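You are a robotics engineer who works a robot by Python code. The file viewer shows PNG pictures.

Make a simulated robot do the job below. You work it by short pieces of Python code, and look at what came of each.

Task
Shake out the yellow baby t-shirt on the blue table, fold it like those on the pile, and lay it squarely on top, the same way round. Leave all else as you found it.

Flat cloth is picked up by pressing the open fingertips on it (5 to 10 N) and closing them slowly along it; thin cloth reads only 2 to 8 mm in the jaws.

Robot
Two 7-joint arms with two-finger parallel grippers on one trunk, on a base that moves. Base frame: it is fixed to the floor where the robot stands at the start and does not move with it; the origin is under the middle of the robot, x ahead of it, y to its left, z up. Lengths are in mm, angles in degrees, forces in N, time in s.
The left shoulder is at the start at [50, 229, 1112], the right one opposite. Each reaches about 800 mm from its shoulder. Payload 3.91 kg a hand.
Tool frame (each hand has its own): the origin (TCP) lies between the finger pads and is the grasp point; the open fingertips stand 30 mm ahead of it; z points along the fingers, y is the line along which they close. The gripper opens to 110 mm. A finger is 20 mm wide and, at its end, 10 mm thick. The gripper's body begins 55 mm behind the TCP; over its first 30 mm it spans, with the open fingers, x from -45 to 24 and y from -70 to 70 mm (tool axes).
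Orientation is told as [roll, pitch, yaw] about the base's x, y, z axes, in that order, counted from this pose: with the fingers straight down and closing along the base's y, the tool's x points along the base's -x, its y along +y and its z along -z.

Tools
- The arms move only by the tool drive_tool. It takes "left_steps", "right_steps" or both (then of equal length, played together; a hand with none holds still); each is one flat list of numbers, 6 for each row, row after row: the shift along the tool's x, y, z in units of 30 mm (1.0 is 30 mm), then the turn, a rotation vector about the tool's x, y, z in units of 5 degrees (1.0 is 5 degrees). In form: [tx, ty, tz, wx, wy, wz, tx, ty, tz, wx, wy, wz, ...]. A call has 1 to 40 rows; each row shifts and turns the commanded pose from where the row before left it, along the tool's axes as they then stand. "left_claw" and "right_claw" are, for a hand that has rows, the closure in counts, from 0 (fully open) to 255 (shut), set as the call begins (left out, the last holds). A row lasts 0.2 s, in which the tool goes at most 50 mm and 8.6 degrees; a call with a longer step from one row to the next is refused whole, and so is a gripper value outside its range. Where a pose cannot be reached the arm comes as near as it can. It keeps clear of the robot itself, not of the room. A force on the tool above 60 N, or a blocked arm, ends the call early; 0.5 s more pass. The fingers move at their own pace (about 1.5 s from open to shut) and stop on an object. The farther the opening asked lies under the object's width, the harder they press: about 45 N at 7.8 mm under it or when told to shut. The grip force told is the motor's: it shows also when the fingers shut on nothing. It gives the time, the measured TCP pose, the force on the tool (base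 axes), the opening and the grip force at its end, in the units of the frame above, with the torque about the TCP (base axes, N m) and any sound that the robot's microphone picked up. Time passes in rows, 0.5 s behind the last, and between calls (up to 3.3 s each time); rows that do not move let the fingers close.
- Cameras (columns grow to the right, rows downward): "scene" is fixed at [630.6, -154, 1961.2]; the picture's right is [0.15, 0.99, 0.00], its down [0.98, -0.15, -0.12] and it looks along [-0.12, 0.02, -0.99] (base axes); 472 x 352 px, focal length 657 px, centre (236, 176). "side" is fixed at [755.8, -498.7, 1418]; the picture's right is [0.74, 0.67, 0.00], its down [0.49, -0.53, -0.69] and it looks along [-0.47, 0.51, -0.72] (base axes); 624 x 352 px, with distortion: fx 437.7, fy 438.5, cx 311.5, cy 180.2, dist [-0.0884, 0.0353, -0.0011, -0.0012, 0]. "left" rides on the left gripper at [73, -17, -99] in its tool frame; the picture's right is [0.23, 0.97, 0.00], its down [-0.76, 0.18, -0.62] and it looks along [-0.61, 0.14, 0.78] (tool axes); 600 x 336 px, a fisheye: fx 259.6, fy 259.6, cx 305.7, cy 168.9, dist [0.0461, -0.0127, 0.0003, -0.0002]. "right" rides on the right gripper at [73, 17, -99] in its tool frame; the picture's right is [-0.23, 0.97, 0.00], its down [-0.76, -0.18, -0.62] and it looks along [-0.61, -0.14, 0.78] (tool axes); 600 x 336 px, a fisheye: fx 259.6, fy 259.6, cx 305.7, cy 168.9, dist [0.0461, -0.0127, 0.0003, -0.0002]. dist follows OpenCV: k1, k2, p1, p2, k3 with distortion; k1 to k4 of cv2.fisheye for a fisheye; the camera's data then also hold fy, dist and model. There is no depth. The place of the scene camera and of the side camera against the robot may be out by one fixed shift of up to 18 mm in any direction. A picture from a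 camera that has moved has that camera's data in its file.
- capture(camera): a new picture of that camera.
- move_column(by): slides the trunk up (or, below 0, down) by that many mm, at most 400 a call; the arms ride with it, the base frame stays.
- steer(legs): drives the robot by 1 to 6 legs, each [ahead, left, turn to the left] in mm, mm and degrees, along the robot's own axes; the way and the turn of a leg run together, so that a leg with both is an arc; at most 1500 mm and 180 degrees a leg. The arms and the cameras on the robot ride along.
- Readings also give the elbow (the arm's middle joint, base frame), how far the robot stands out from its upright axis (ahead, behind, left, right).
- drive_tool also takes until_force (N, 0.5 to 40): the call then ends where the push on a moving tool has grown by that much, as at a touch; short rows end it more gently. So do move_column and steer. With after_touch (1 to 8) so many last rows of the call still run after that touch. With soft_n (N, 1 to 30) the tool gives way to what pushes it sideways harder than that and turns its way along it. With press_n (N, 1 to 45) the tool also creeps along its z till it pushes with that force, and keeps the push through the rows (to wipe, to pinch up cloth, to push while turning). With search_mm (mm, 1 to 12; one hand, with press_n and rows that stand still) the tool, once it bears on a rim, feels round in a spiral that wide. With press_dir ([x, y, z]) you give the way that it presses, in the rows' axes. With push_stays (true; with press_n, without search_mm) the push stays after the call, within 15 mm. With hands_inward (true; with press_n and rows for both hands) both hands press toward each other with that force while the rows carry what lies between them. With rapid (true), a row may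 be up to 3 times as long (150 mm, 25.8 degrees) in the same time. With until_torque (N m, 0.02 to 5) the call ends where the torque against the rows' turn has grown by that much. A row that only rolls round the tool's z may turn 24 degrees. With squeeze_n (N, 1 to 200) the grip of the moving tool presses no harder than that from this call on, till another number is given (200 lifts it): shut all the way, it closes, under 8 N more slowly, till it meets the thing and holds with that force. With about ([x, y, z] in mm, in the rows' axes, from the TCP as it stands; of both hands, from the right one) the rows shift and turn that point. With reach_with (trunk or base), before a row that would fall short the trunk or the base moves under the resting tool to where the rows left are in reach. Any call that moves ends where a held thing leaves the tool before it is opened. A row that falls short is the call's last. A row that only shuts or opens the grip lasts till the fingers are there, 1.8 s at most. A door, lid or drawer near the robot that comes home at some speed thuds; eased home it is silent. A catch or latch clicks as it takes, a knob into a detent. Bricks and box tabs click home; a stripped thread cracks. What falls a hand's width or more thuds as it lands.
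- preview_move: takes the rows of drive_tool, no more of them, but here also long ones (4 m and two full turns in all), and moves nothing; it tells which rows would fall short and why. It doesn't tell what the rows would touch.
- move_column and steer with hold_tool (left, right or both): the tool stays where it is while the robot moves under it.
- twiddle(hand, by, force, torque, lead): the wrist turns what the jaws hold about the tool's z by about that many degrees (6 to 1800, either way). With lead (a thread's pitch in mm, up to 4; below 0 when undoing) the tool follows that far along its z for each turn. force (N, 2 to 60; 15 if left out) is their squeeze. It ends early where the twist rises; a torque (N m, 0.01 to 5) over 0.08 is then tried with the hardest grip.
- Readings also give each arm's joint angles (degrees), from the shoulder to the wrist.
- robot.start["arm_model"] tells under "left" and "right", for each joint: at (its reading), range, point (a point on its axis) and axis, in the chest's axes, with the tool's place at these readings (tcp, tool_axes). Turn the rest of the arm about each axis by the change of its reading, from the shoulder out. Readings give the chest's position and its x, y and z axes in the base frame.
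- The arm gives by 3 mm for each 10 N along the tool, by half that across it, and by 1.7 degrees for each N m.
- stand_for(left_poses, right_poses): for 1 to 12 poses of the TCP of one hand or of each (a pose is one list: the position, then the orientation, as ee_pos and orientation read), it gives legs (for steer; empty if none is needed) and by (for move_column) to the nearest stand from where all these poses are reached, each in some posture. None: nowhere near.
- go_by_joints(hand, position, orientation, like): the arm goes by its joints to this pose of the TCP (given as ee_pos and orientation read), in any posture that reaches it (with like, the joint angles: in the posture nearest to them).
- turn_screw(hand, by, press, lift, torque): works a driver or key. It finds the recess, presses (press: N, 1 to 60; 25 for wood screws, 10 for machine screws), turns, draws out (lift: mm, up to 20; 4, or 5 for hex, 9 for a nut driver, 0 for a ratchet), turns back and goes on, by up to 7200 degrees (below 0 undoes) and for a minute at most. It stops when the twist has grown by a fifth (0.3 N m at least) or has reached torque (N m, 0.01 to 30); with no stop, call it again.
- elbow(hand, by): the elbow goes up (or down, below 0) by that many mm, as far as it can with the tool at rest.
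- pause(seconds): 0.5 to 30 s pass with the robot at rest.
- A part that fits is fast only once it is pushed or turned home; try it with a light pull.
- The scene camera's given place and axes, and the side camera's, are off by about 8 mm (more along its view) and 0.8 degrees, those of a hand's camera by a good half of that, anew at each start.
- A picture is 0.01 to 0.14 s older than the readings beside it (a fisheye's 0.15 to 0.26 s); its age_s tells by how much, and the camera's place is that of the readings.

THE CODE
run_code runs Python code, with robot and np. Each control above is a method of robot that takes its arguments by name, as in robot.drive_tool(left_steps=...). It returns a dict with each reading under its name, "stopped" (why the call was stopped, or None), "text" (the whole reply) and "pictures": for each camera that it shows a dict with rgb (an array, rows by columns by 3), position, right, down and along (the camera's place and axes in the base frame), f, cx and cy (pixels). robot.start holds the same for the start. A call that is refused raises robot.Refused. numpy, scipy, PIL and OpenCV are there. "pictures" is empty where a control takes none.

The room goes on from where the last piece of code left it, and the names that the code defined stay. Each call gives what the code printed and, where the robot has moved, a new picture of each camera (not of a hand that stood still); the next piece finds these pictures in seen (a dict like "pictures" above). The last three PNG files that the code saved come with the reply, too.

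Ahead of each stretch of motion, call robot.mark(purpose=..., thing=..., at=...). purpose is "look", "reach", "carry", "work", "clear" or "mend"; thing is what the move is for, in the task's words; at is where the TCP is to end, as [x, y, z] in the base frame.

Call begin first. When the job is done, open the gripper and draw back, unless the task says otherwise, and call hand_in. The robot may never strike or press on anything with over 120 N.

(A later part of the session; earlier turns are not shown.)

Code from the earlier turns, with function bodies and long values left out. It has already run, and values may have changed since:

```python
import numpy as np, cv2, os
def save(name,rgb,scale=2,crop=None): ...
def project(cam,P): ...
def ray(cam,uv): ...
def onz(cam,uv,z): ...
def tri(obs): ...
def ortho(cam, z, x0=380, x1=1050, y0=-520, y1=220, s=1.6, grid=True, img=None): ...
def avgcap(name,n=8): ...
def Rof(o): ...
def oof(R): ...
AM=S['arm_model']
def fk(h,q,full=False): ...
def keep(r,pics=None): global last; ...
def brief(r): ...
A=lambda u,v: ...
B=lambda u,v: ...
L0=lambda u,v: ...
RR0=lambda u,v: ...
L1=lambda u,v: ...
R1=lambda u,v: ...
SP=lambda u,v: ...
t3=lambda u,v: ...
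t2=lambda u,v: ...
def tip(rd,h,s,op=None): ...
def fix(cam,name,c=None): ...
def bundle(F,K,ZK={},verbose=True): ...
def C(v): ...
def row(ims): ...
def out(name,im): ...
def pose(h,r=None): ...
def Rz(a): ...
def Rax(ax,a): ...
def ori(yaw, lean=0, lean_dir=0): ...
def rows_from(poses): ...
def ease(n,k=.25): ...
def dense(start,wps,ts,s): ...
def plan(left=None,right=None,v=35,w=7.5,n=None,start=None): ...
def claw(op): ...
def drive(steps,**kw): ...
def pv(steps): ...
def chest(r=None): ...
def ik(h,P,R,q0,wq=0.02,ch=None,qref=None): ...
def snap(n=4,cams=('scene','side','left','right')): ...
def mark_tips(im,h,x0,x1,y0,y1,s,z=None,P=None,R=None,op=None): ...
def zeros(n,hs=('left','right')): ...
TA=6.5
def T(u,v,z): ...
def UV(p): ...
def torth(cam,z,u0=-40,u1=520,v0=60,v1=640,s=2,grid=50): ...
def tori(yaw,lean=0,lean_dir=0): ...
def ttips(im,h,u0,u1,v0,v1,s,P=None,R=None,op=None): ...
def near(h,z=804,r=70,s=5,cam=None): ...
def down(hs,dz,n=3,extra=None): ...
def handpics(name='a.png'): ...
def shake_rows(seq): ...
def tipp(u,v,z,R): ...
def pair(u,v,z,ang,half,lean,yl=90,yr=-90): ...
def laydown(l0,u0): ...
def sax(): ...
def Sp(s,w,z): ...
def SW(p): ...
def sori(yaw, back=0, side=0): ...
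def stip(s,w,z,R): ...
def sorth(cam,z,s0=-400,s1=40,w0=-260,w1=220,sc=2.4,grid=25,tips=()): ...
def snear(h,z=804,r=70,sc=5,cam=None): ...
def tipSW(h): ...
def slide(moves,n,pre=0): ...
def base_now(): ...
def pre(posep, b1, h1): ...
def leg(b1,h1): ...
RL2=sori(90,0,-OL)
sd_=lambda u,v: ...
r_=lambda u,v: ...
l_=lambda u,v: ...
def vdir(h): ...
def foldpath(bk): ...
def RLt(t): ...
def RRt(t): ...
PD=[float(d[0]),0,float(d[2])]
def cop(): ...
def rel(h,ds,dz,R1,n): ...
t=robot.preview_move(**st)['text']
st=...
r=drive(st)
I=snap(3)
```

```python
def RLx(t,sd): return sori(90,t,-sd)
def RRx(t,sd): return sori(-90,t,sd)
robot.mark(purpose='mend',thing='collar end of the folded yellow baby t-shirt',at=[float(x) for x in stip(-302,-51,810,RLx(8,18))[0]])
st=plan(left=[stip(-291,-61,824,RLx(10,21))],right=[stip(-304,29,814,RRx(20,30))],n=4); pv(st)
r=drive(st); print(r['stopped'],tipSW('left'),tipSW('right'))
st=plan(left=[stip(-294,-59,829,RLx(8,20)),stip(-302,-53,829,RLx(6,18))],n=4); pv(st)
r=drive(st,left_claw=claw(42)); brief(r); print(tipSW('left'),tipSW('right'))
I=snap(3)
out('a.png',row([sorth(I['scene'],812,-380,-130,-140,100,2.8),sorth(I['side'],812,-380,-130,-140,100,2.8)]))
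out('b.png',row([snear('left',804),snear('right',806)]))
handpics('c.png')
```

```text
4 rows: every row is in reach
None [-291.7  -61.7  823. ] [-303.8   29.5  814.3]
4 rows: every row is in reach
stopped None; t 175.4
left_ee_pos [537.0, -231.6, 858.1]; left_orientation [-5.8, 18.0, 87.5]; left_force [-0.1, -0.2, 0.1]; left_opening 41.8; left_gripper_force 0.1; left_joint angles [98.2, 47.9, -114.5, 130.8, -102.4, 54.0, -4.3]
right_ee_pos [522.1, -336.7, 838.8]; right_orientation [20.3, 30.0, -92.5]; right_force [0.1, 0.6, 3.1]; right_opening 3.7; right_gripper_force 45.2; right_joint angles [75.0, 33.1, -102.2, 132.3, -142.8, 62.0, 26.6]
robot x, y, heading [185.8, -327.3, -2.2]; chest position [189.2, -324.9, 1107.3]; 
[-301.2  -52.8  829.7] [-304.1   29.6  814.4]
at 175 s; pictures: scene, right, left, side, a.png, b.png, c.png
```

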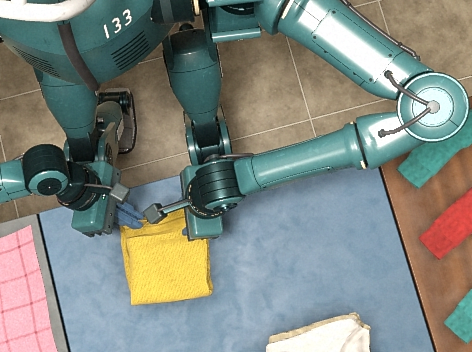

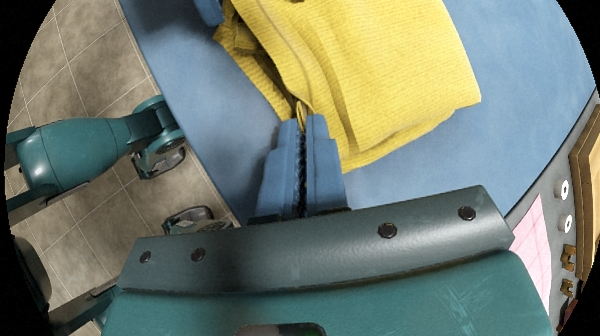

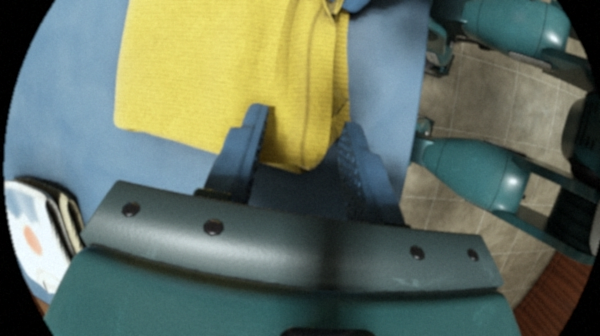

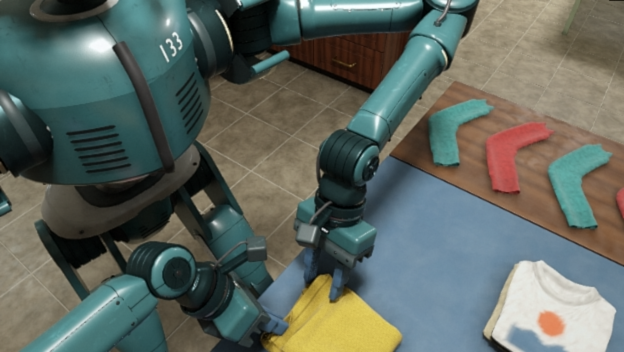

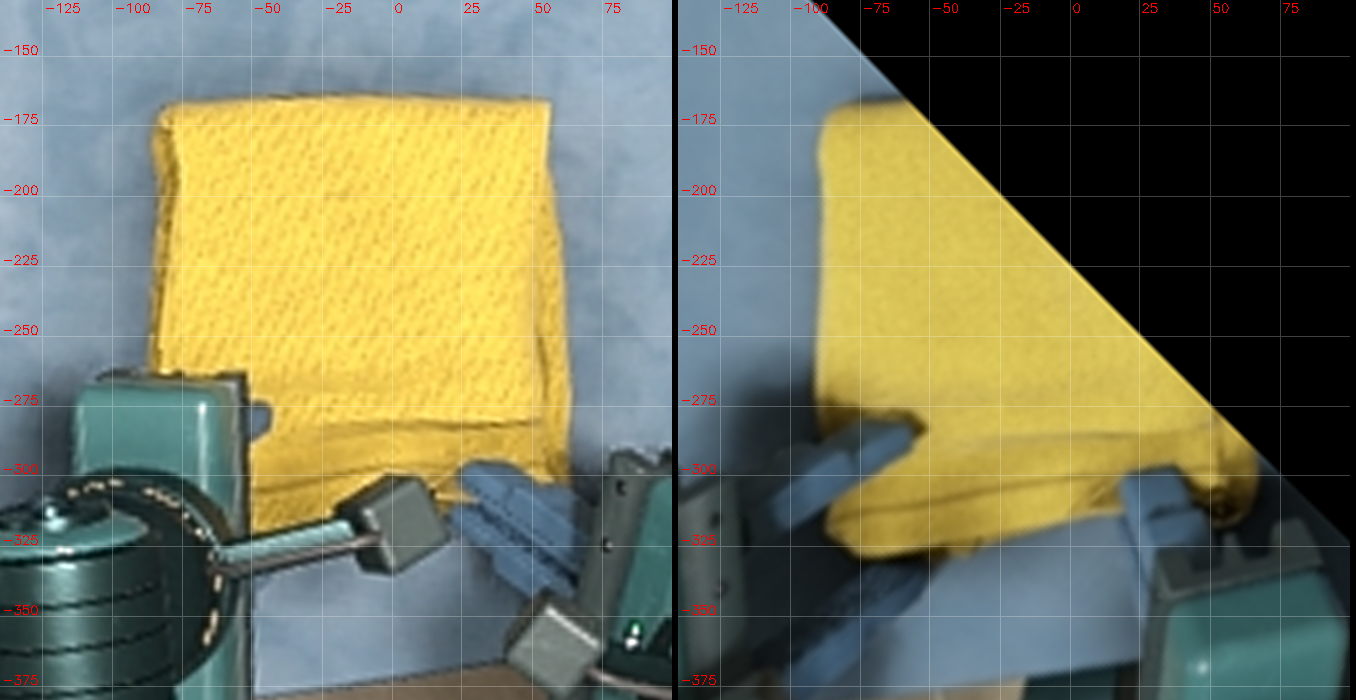

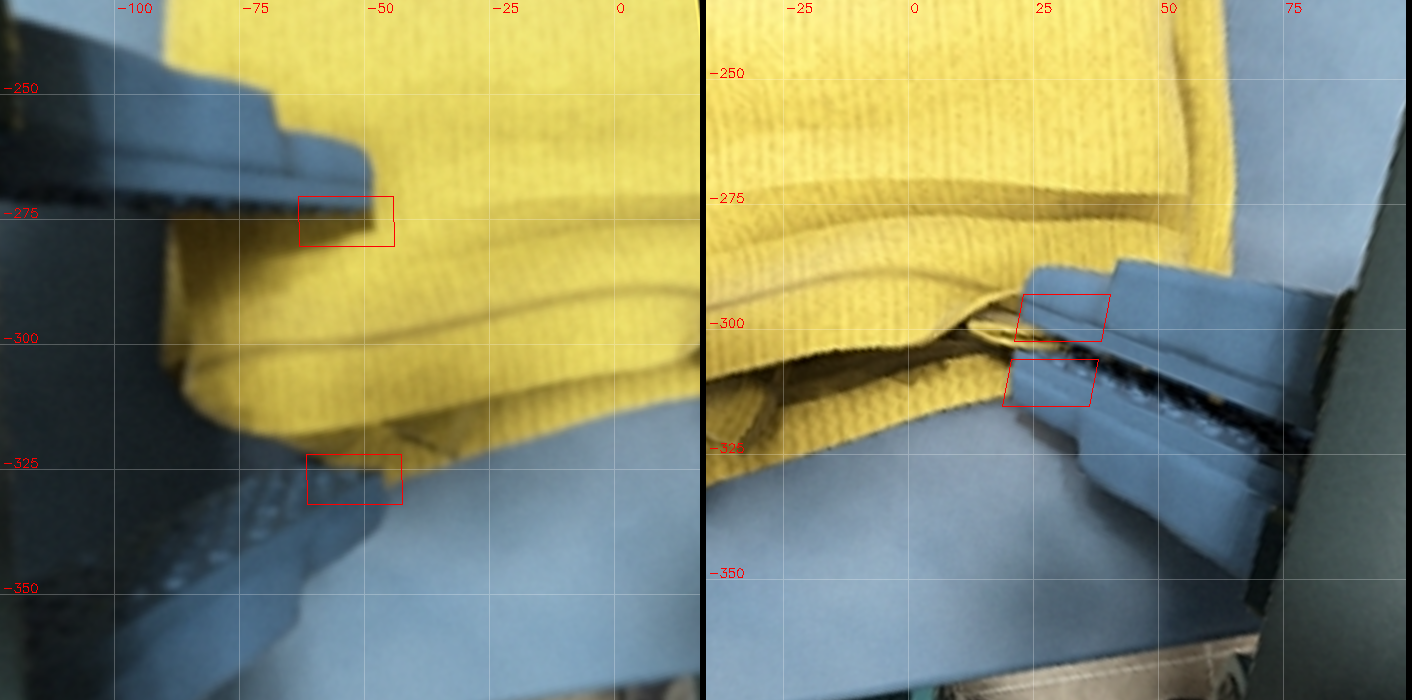

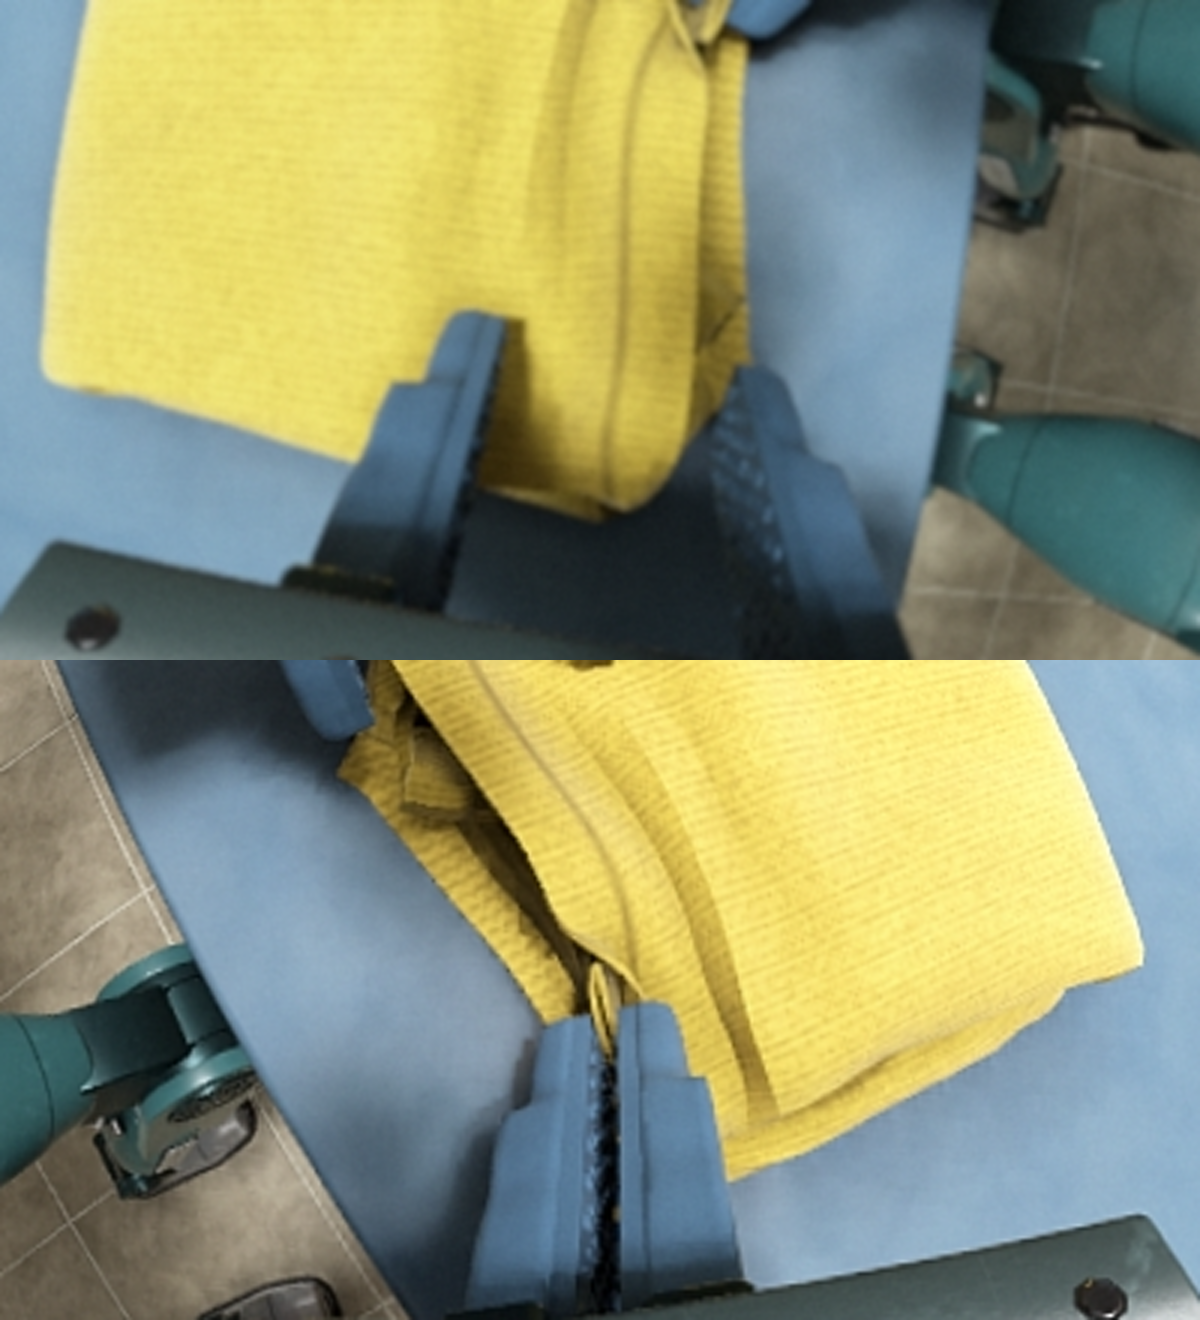

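```python
out('a.png',row([sorth(I[c],802,-360,-270,-110,0,4.5,10) for c in('right','side','left')]))
out('b.png',cv2.resize(I['side']['rgb'][250:352,260:400],None,fx=8,fy=8,interpolation=cv2.INTER_CUBIC))
out('c.png',cv2.resize(I['right']['rgb'][0:130,170:330],None,fx=8,fy=8,interpolation=cv2.INTER_CUBIC))
```

```text
at 175 s; pictures: a.png, b.png, c.png
```

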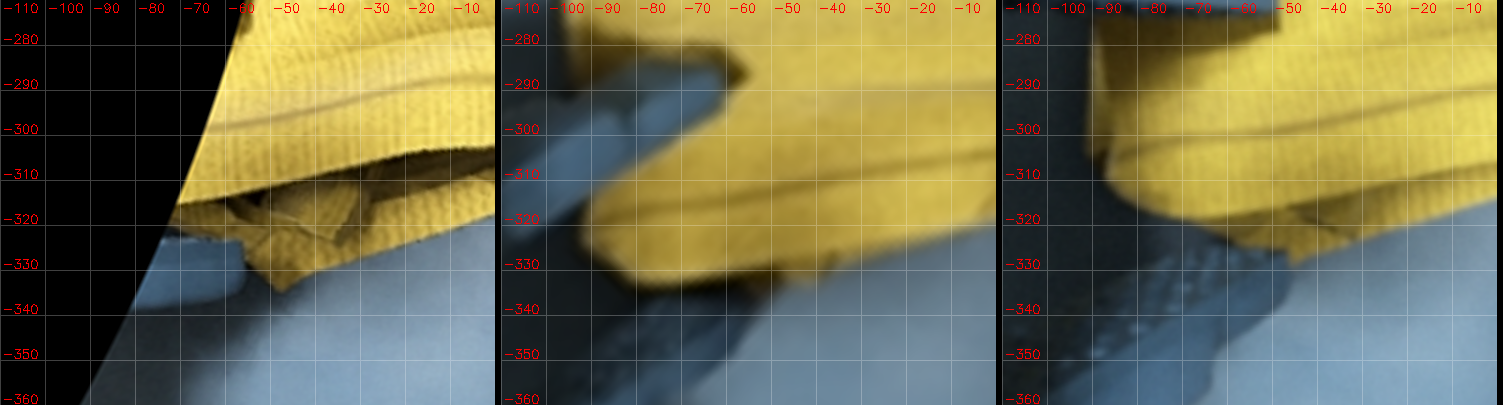

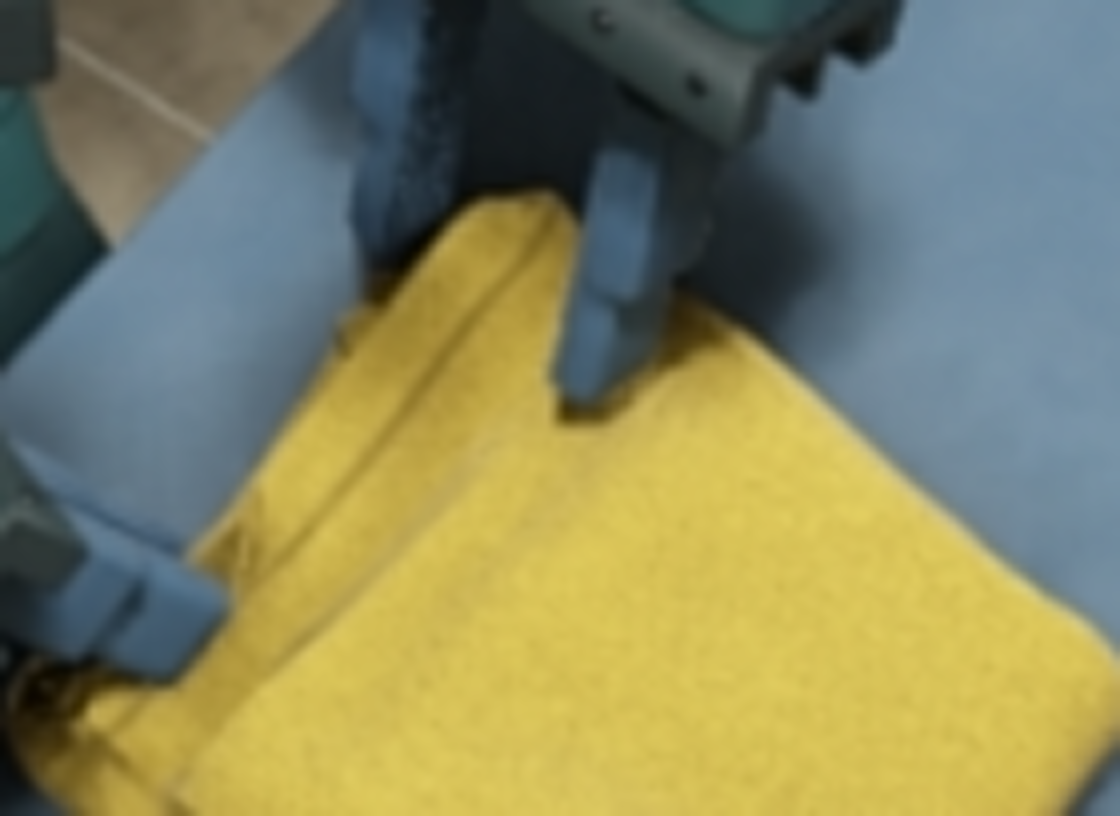

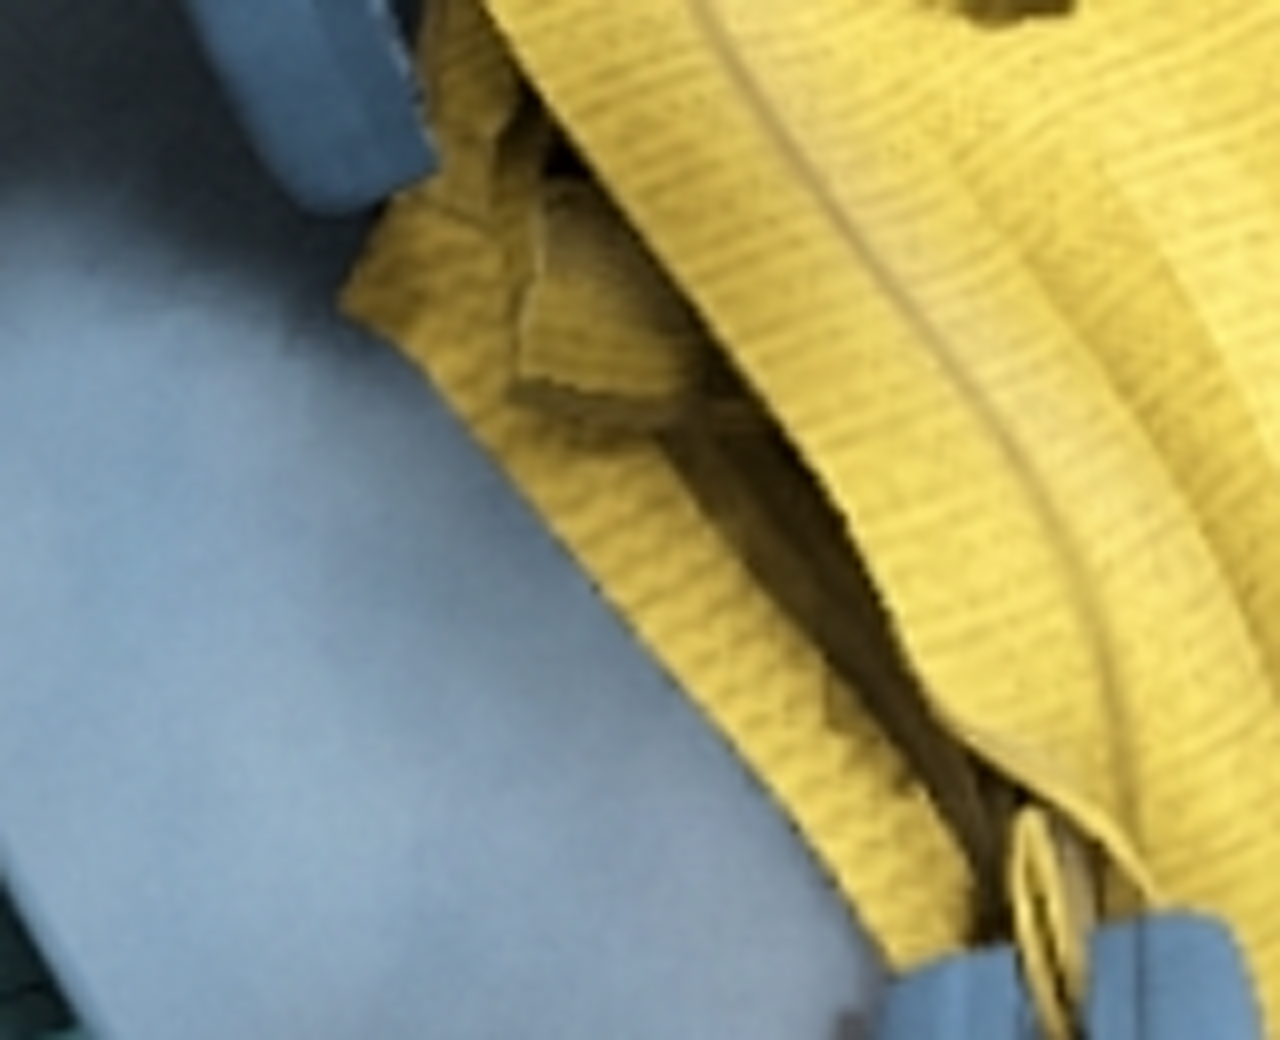

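```python
st=plan(left=[stip(-300,-52,822,RLx(10,15)),stip(-298,-52,813,RLx(12,14))],n=4); pv(st)
r=drive(st,left_claw=claw(48)); print(r['stopped'],last['left_force'],last['left_wrist_torque'])
d=pose('left')[1].T@[0,0,-1]; PDl=[float(x) for x in d]
r=drive(zeros(5,('left',)),press_n=8,press_dir=PDl); print(r['stopped']); cop()
I=snap(3)
out('b.png',row([snear('left',804),snear('right',806)]))
handpics('c.png')
```

```text
4 rows: every row is in reach
None [0.1, -0.4, 0.3] [0.05, 0.03, -0.02]
None
left F s,w,z [-1.3 -1.2  8.1] cop s,w [-25.4 -10.5] tip [-298.6  -51.7  809.3] op 47.7 0.1
right F s,w,z [-0.  -0.2  2.7] cop s,w [42.  24.7] tip [-304.5   29.8  814.6] op 3.7 44.7
at 178 s; pictures: scene, left, side, b.png, c.png
```

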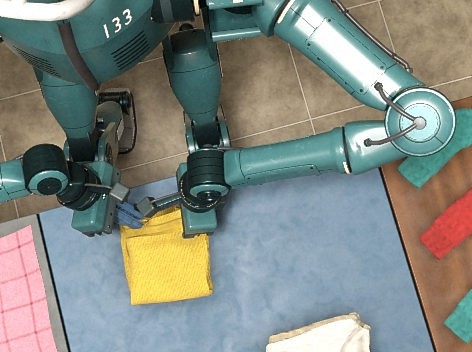

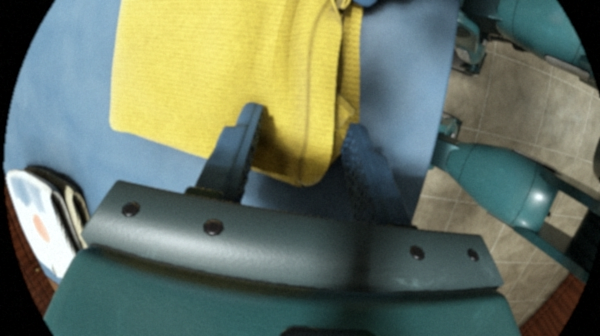

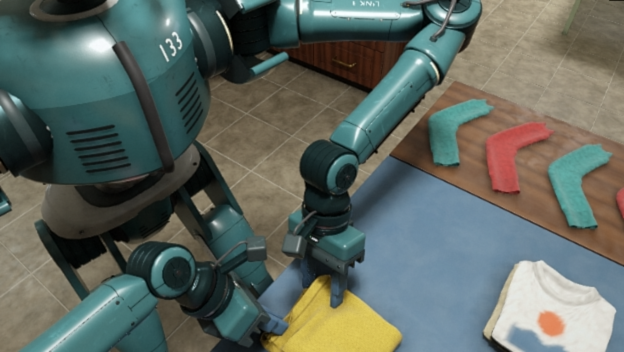

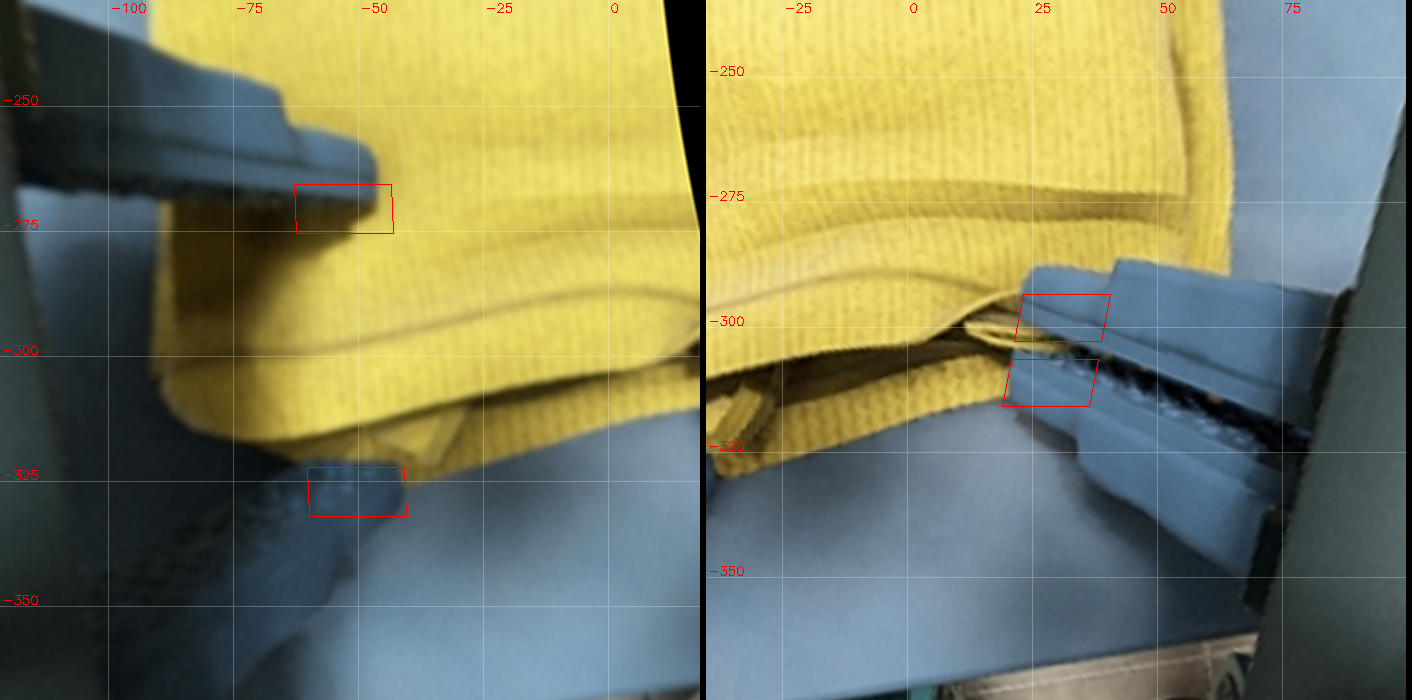

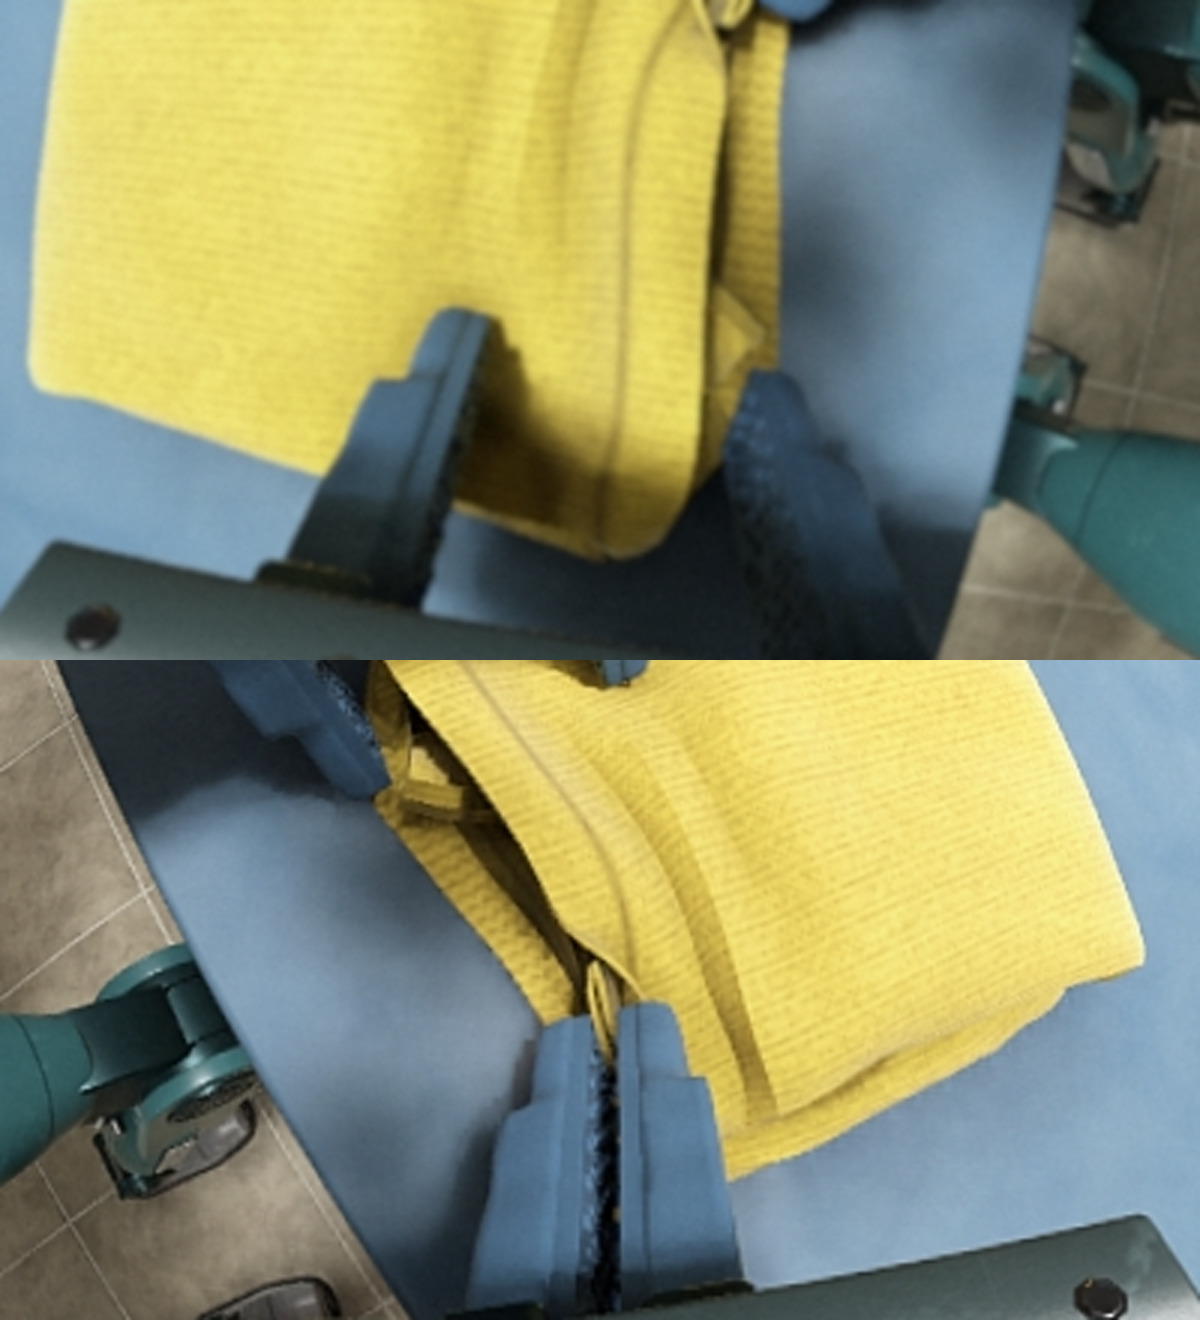

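```python
def stage(h,ds,dz0,dz1,R1,op):
    p,R=pose(h); t=tipSW(h)
    a=stip(t[0]+ds,t[1],t[2]+dz0,R); b=stip(t[0]+ds+1,t[1],t[2]+dz0+dz1,R1)
    D=[(p,R),a]+dense(a,[b],np.array([0,1.]),[.5,1.])
    st={h+'_steps':[float(x) for x in rows_from(D).ravel()]+[0.]*6}
    tx=robot.preview_move(**st)['text']
    if 'every row' not in tx: print(tx); return
    r=drive(st,press_n=8,press_dir=[float(x) for x in R.T@[0,0,-1]],**{h+'_claw':claw(op)}); print(r['stopped']); cop()
stage('left',6,-1.5,1.8,RLx(16,14),33)
stage('left',6,-1.9,2.1,RLx(23,14),19)
I=snap(3)
out('b.png',row([snear('left',804),snear('right',806)]))
handpics('c.png')
```

```text
None
left F s,w,z [-3.9 -2.   8.7] cop s,w [-28.4 -11.6] tip [-293.   -52.5  809.5] op 33.3 0.5
right F s,w,z [ 0.1 -0.1  2.1] cop s,w [60.1 16.9] tip [-304.6   29.7  814.8] op 3.7 45.2
None
left F s,w,z [-3.1 -2.1  8.8] cop s,w [-13.1  -5.6] tip [-285.4  -52.2  809.6] op 18.1 0.0
right F s,w,z [-0.  -0.2  2.3] cop s,w [50.7 17.9] tip [-304.6   29.8  814.8] op 3.7 44.8
at 180 s; pictures: scene, left, side, b.png, c.png
```

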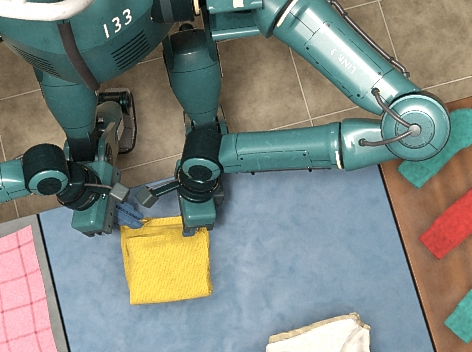

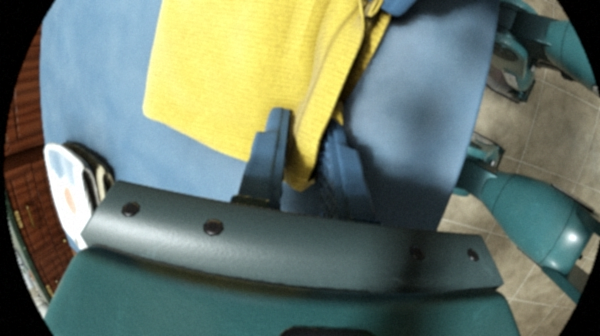

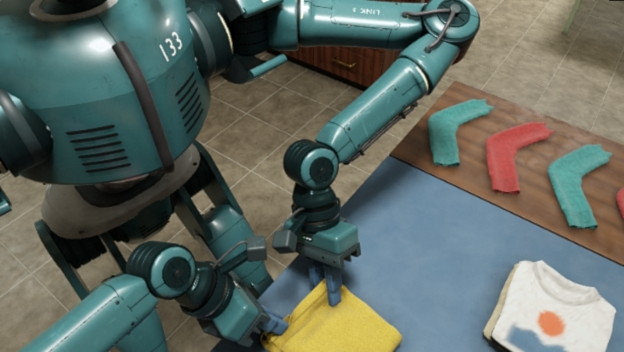

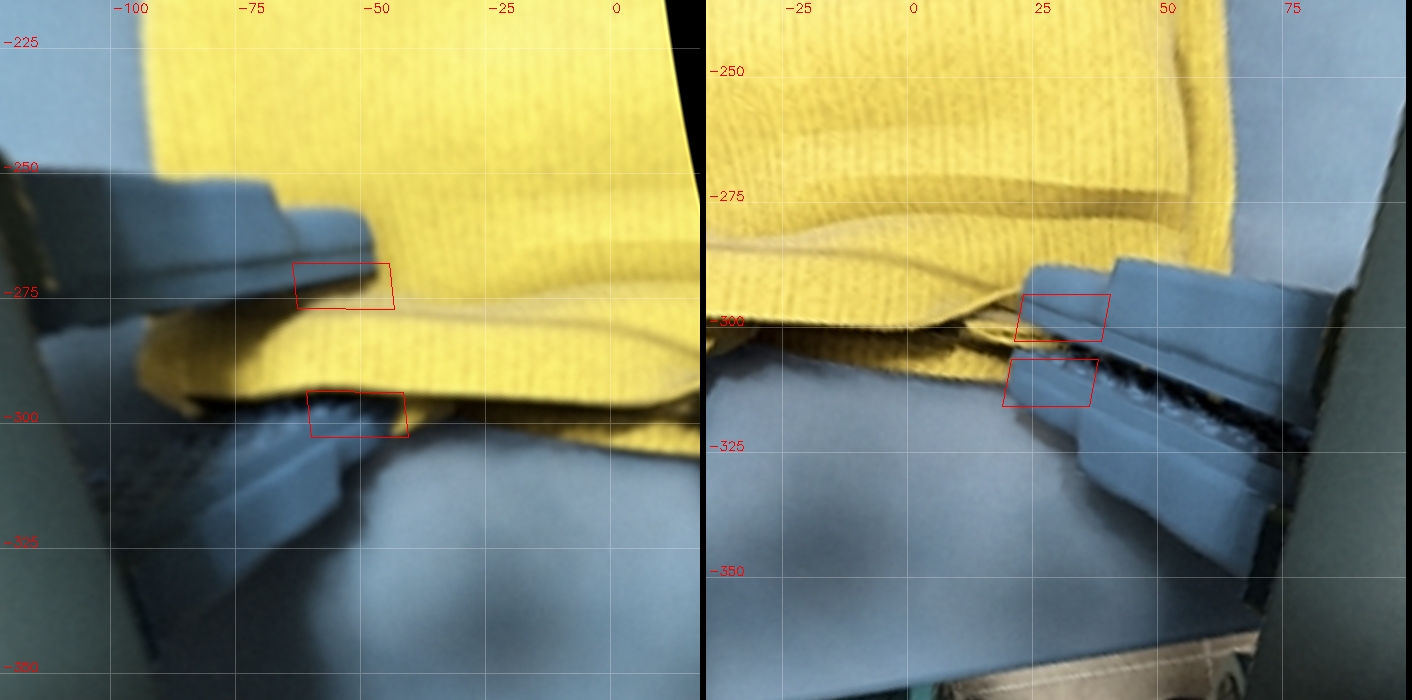

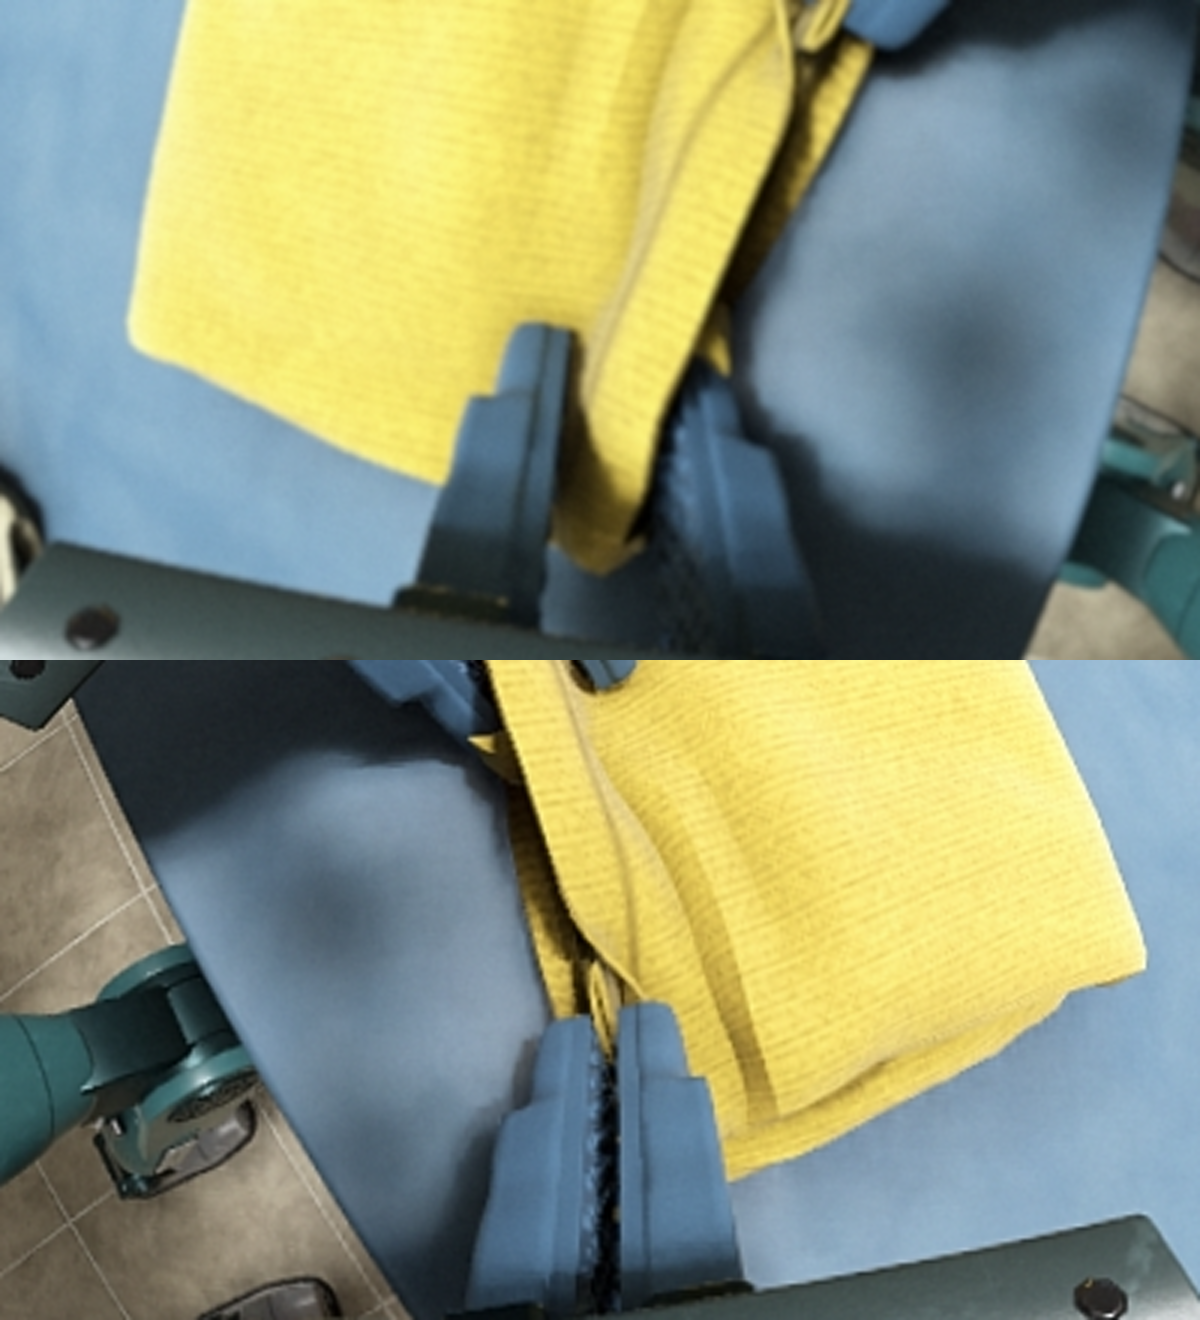

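```python
R=pose('left')[1]
r=drive({'left_steps':rel('left',3,-2,R,1)+[0.]*18},press_n=8,press_dir=[float(x) for x in R.T@[0,0,-1]],left_claw=255); print(r['stopped']); cop()
tl=tipSW('left')
robot.mark(purpose='carry',thing='folded yellow baby t-shirt',at=[float(x) for x in stip(-200,-55,1000,RL2)[0]])
st=plan(left=[stip(tl[0]+1,-53,822,RLx(21,16)),stip(tl[0]+9,-54,848,RLx(14,20))],right=[stip(-302,30,828,RRx(19,28)),stip(-292,30,856,RRx(14,24))],n=5); pv(st)
r=drive(st); brief(r); print(tipSW('left'),tipSW('right'))
I=snap(3)
out('a.png',row([sorth(I['scene'],815,-380,-130,-140,100,2.8),sorth(I['side'],815,-380,-130,-140,100,2.8)]))
handpics('c.png')
```

```text
None
left F s,w,z [-1.1 -0.2  7.3] cop s,w [ 17.7 -11.4] tip [-280.6  -51.4  809. ] op 7.0 33.3
right F s,w,z [ 0.2 -0.3  2.2] cop s,w [50.7  5.6] tip [-304.4   29.7  814.7] op 3.7 44.6
5 rows: every row is in reach
stopped None; t 182.9
left_ee_pos [562.6, -230.8, 872.0]; left_orientation [-13.2, 20.0, 87.8]; left_force [-0.4, -0.9, -0.3]; left_opening 6.7; left_gripper_force 29.9; left_joint angles [98.1, 49.9, -112.6, 131.3, -109.8, 53.3, -0.4]
right_ee_pos [538.2, -335.7, 881.7]; right_orientation [13.8, 24.1, -92.6]; right_force [-0.1, 1.3, -0.6]; right_opening 3.7; right_gripper_force 44.5; right_joint angles [84.5, 30.7, -97.0, 127.9, -118.7, 64.5, 16.3]
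robot x, y, heading [185.8, -327.3, -2.2]; chest position [189.2, -324.7, 1107.3]; 
[-271.8  -54.   844.6] [-291.3   30.   855.1]
at 183 s; pictures: scene, right, left, side, a.png, c.png
```

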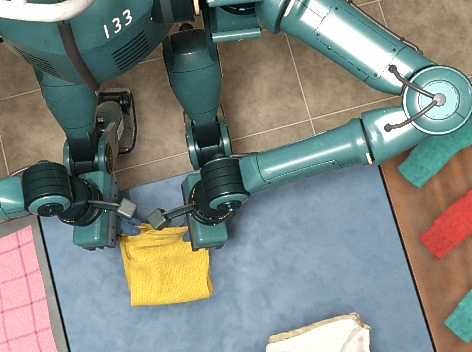

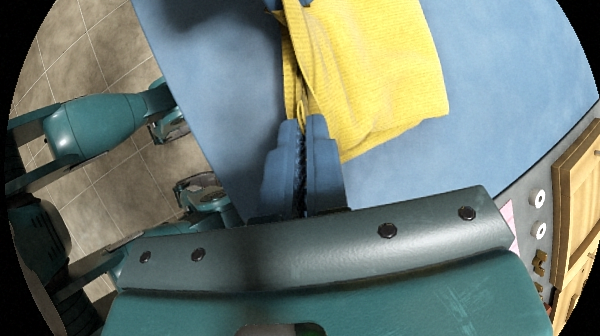

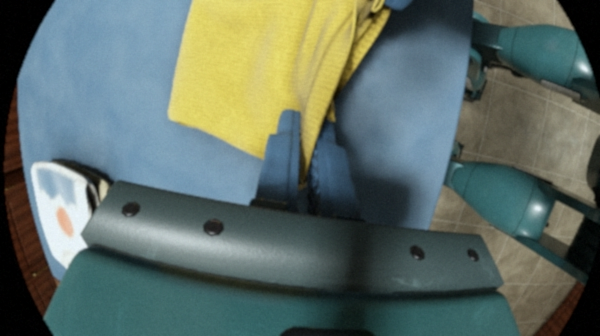

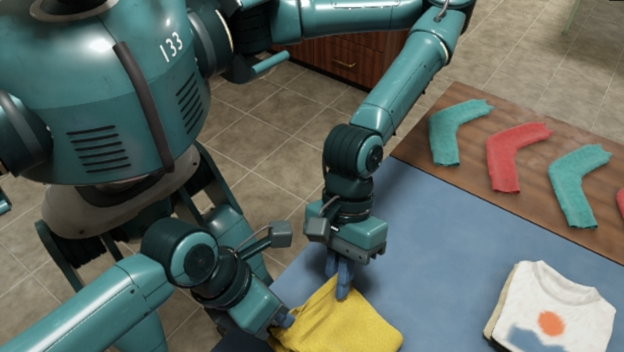

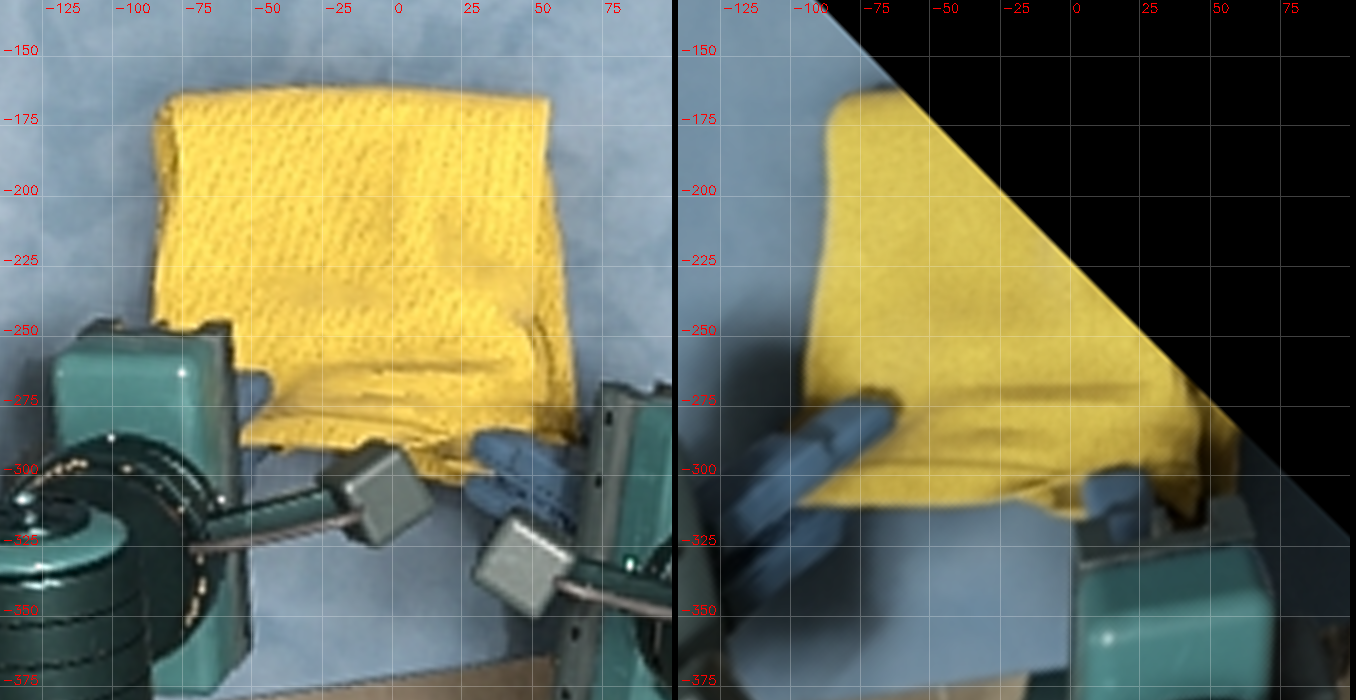

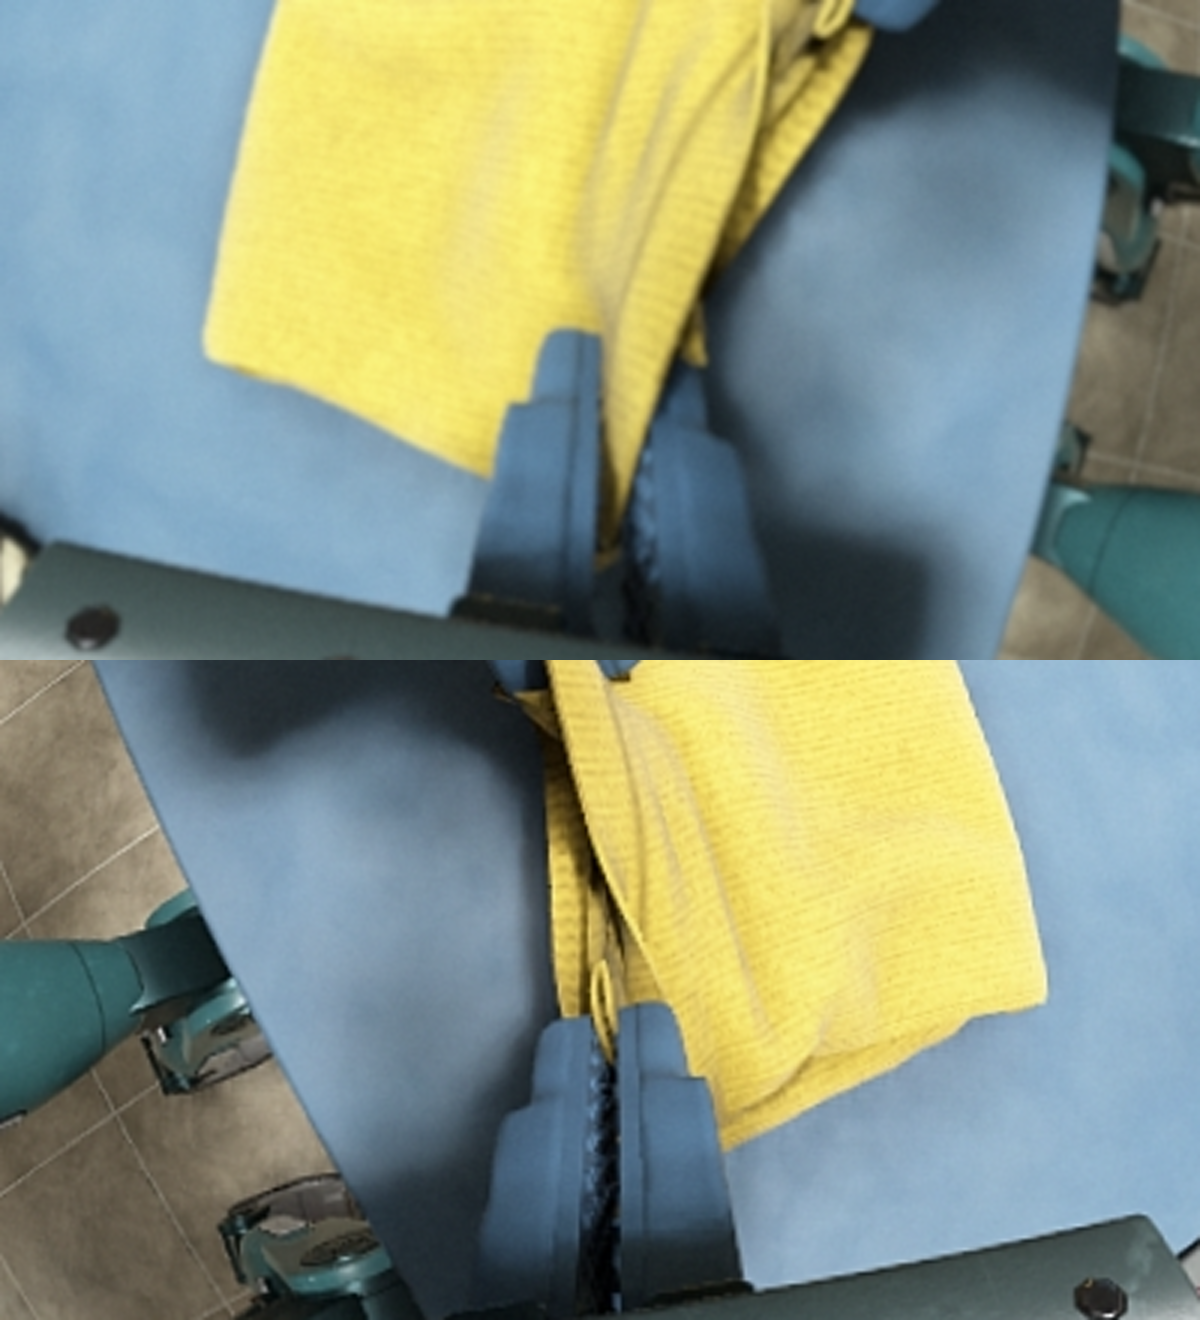

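```python
print({h:AM[h]['range'] for h in AM}); print(last['stands out'],last['trunk travel left (down, up)'],last['chest position'],last['chest axes'])
b,hh=base_now(); print(UV(np.r_[b,0]),hh-TA)
def pori(yaw,back,side,ang):
    A=TA+ang; d=np.radians(A)
    return Rax([np.cos(d),np.sin(d),0],side)@ori(yaw+A,back,180+A)
def chest_at(u,v,hd,z):
    p=T(u,v,z); M=Rz(hd+TA); return p+M@np.array([3.5,2.5,0]),M
print(chest(),chest_at(*UV(np.r_[b,0])[:2],hh-TA,1107))
```

```text
{'left': [[-66.0, 170.0], [-23.0, 147.0], [-147.0, 147.0], [2.0, 144.0], [-164.0, 164.0], [-115.0, 115.0], [-172.0, 172.0]], 'right': [[-66.0, 170.0], [-23.0, 147.0], [-147.0, 147.0], [2.0, 144.0], [-164.0, 164.0], [-115.0, 115.0], [-172.0, 172.0]]}
[410.0, 300.0, 520.0, 430.0] [-327.0, 176.0] [189.2, -324.7, 1107.3] [[0.9992, -0.0411, 0.0], [0.0411, 0.9992, 0.0], [0.0, 0.0, 1.0]]
[-286.   397.5    0. ] -8.7
(array([ 189.2, -324.7, 1107.3]), array([[ 1.,  0.,  0.],
       [-0.,  1.,  0.],
       [ 0.,  0.,  1.]])) (array([ 189.4, -324.9, 1107. ]), array([[ 1.,  0.,  0.],
       [-0.,  1., -0.],
       [-0.,  0.,  1.]]))
at 183 s; pictures: none, as the robot has not moved
```

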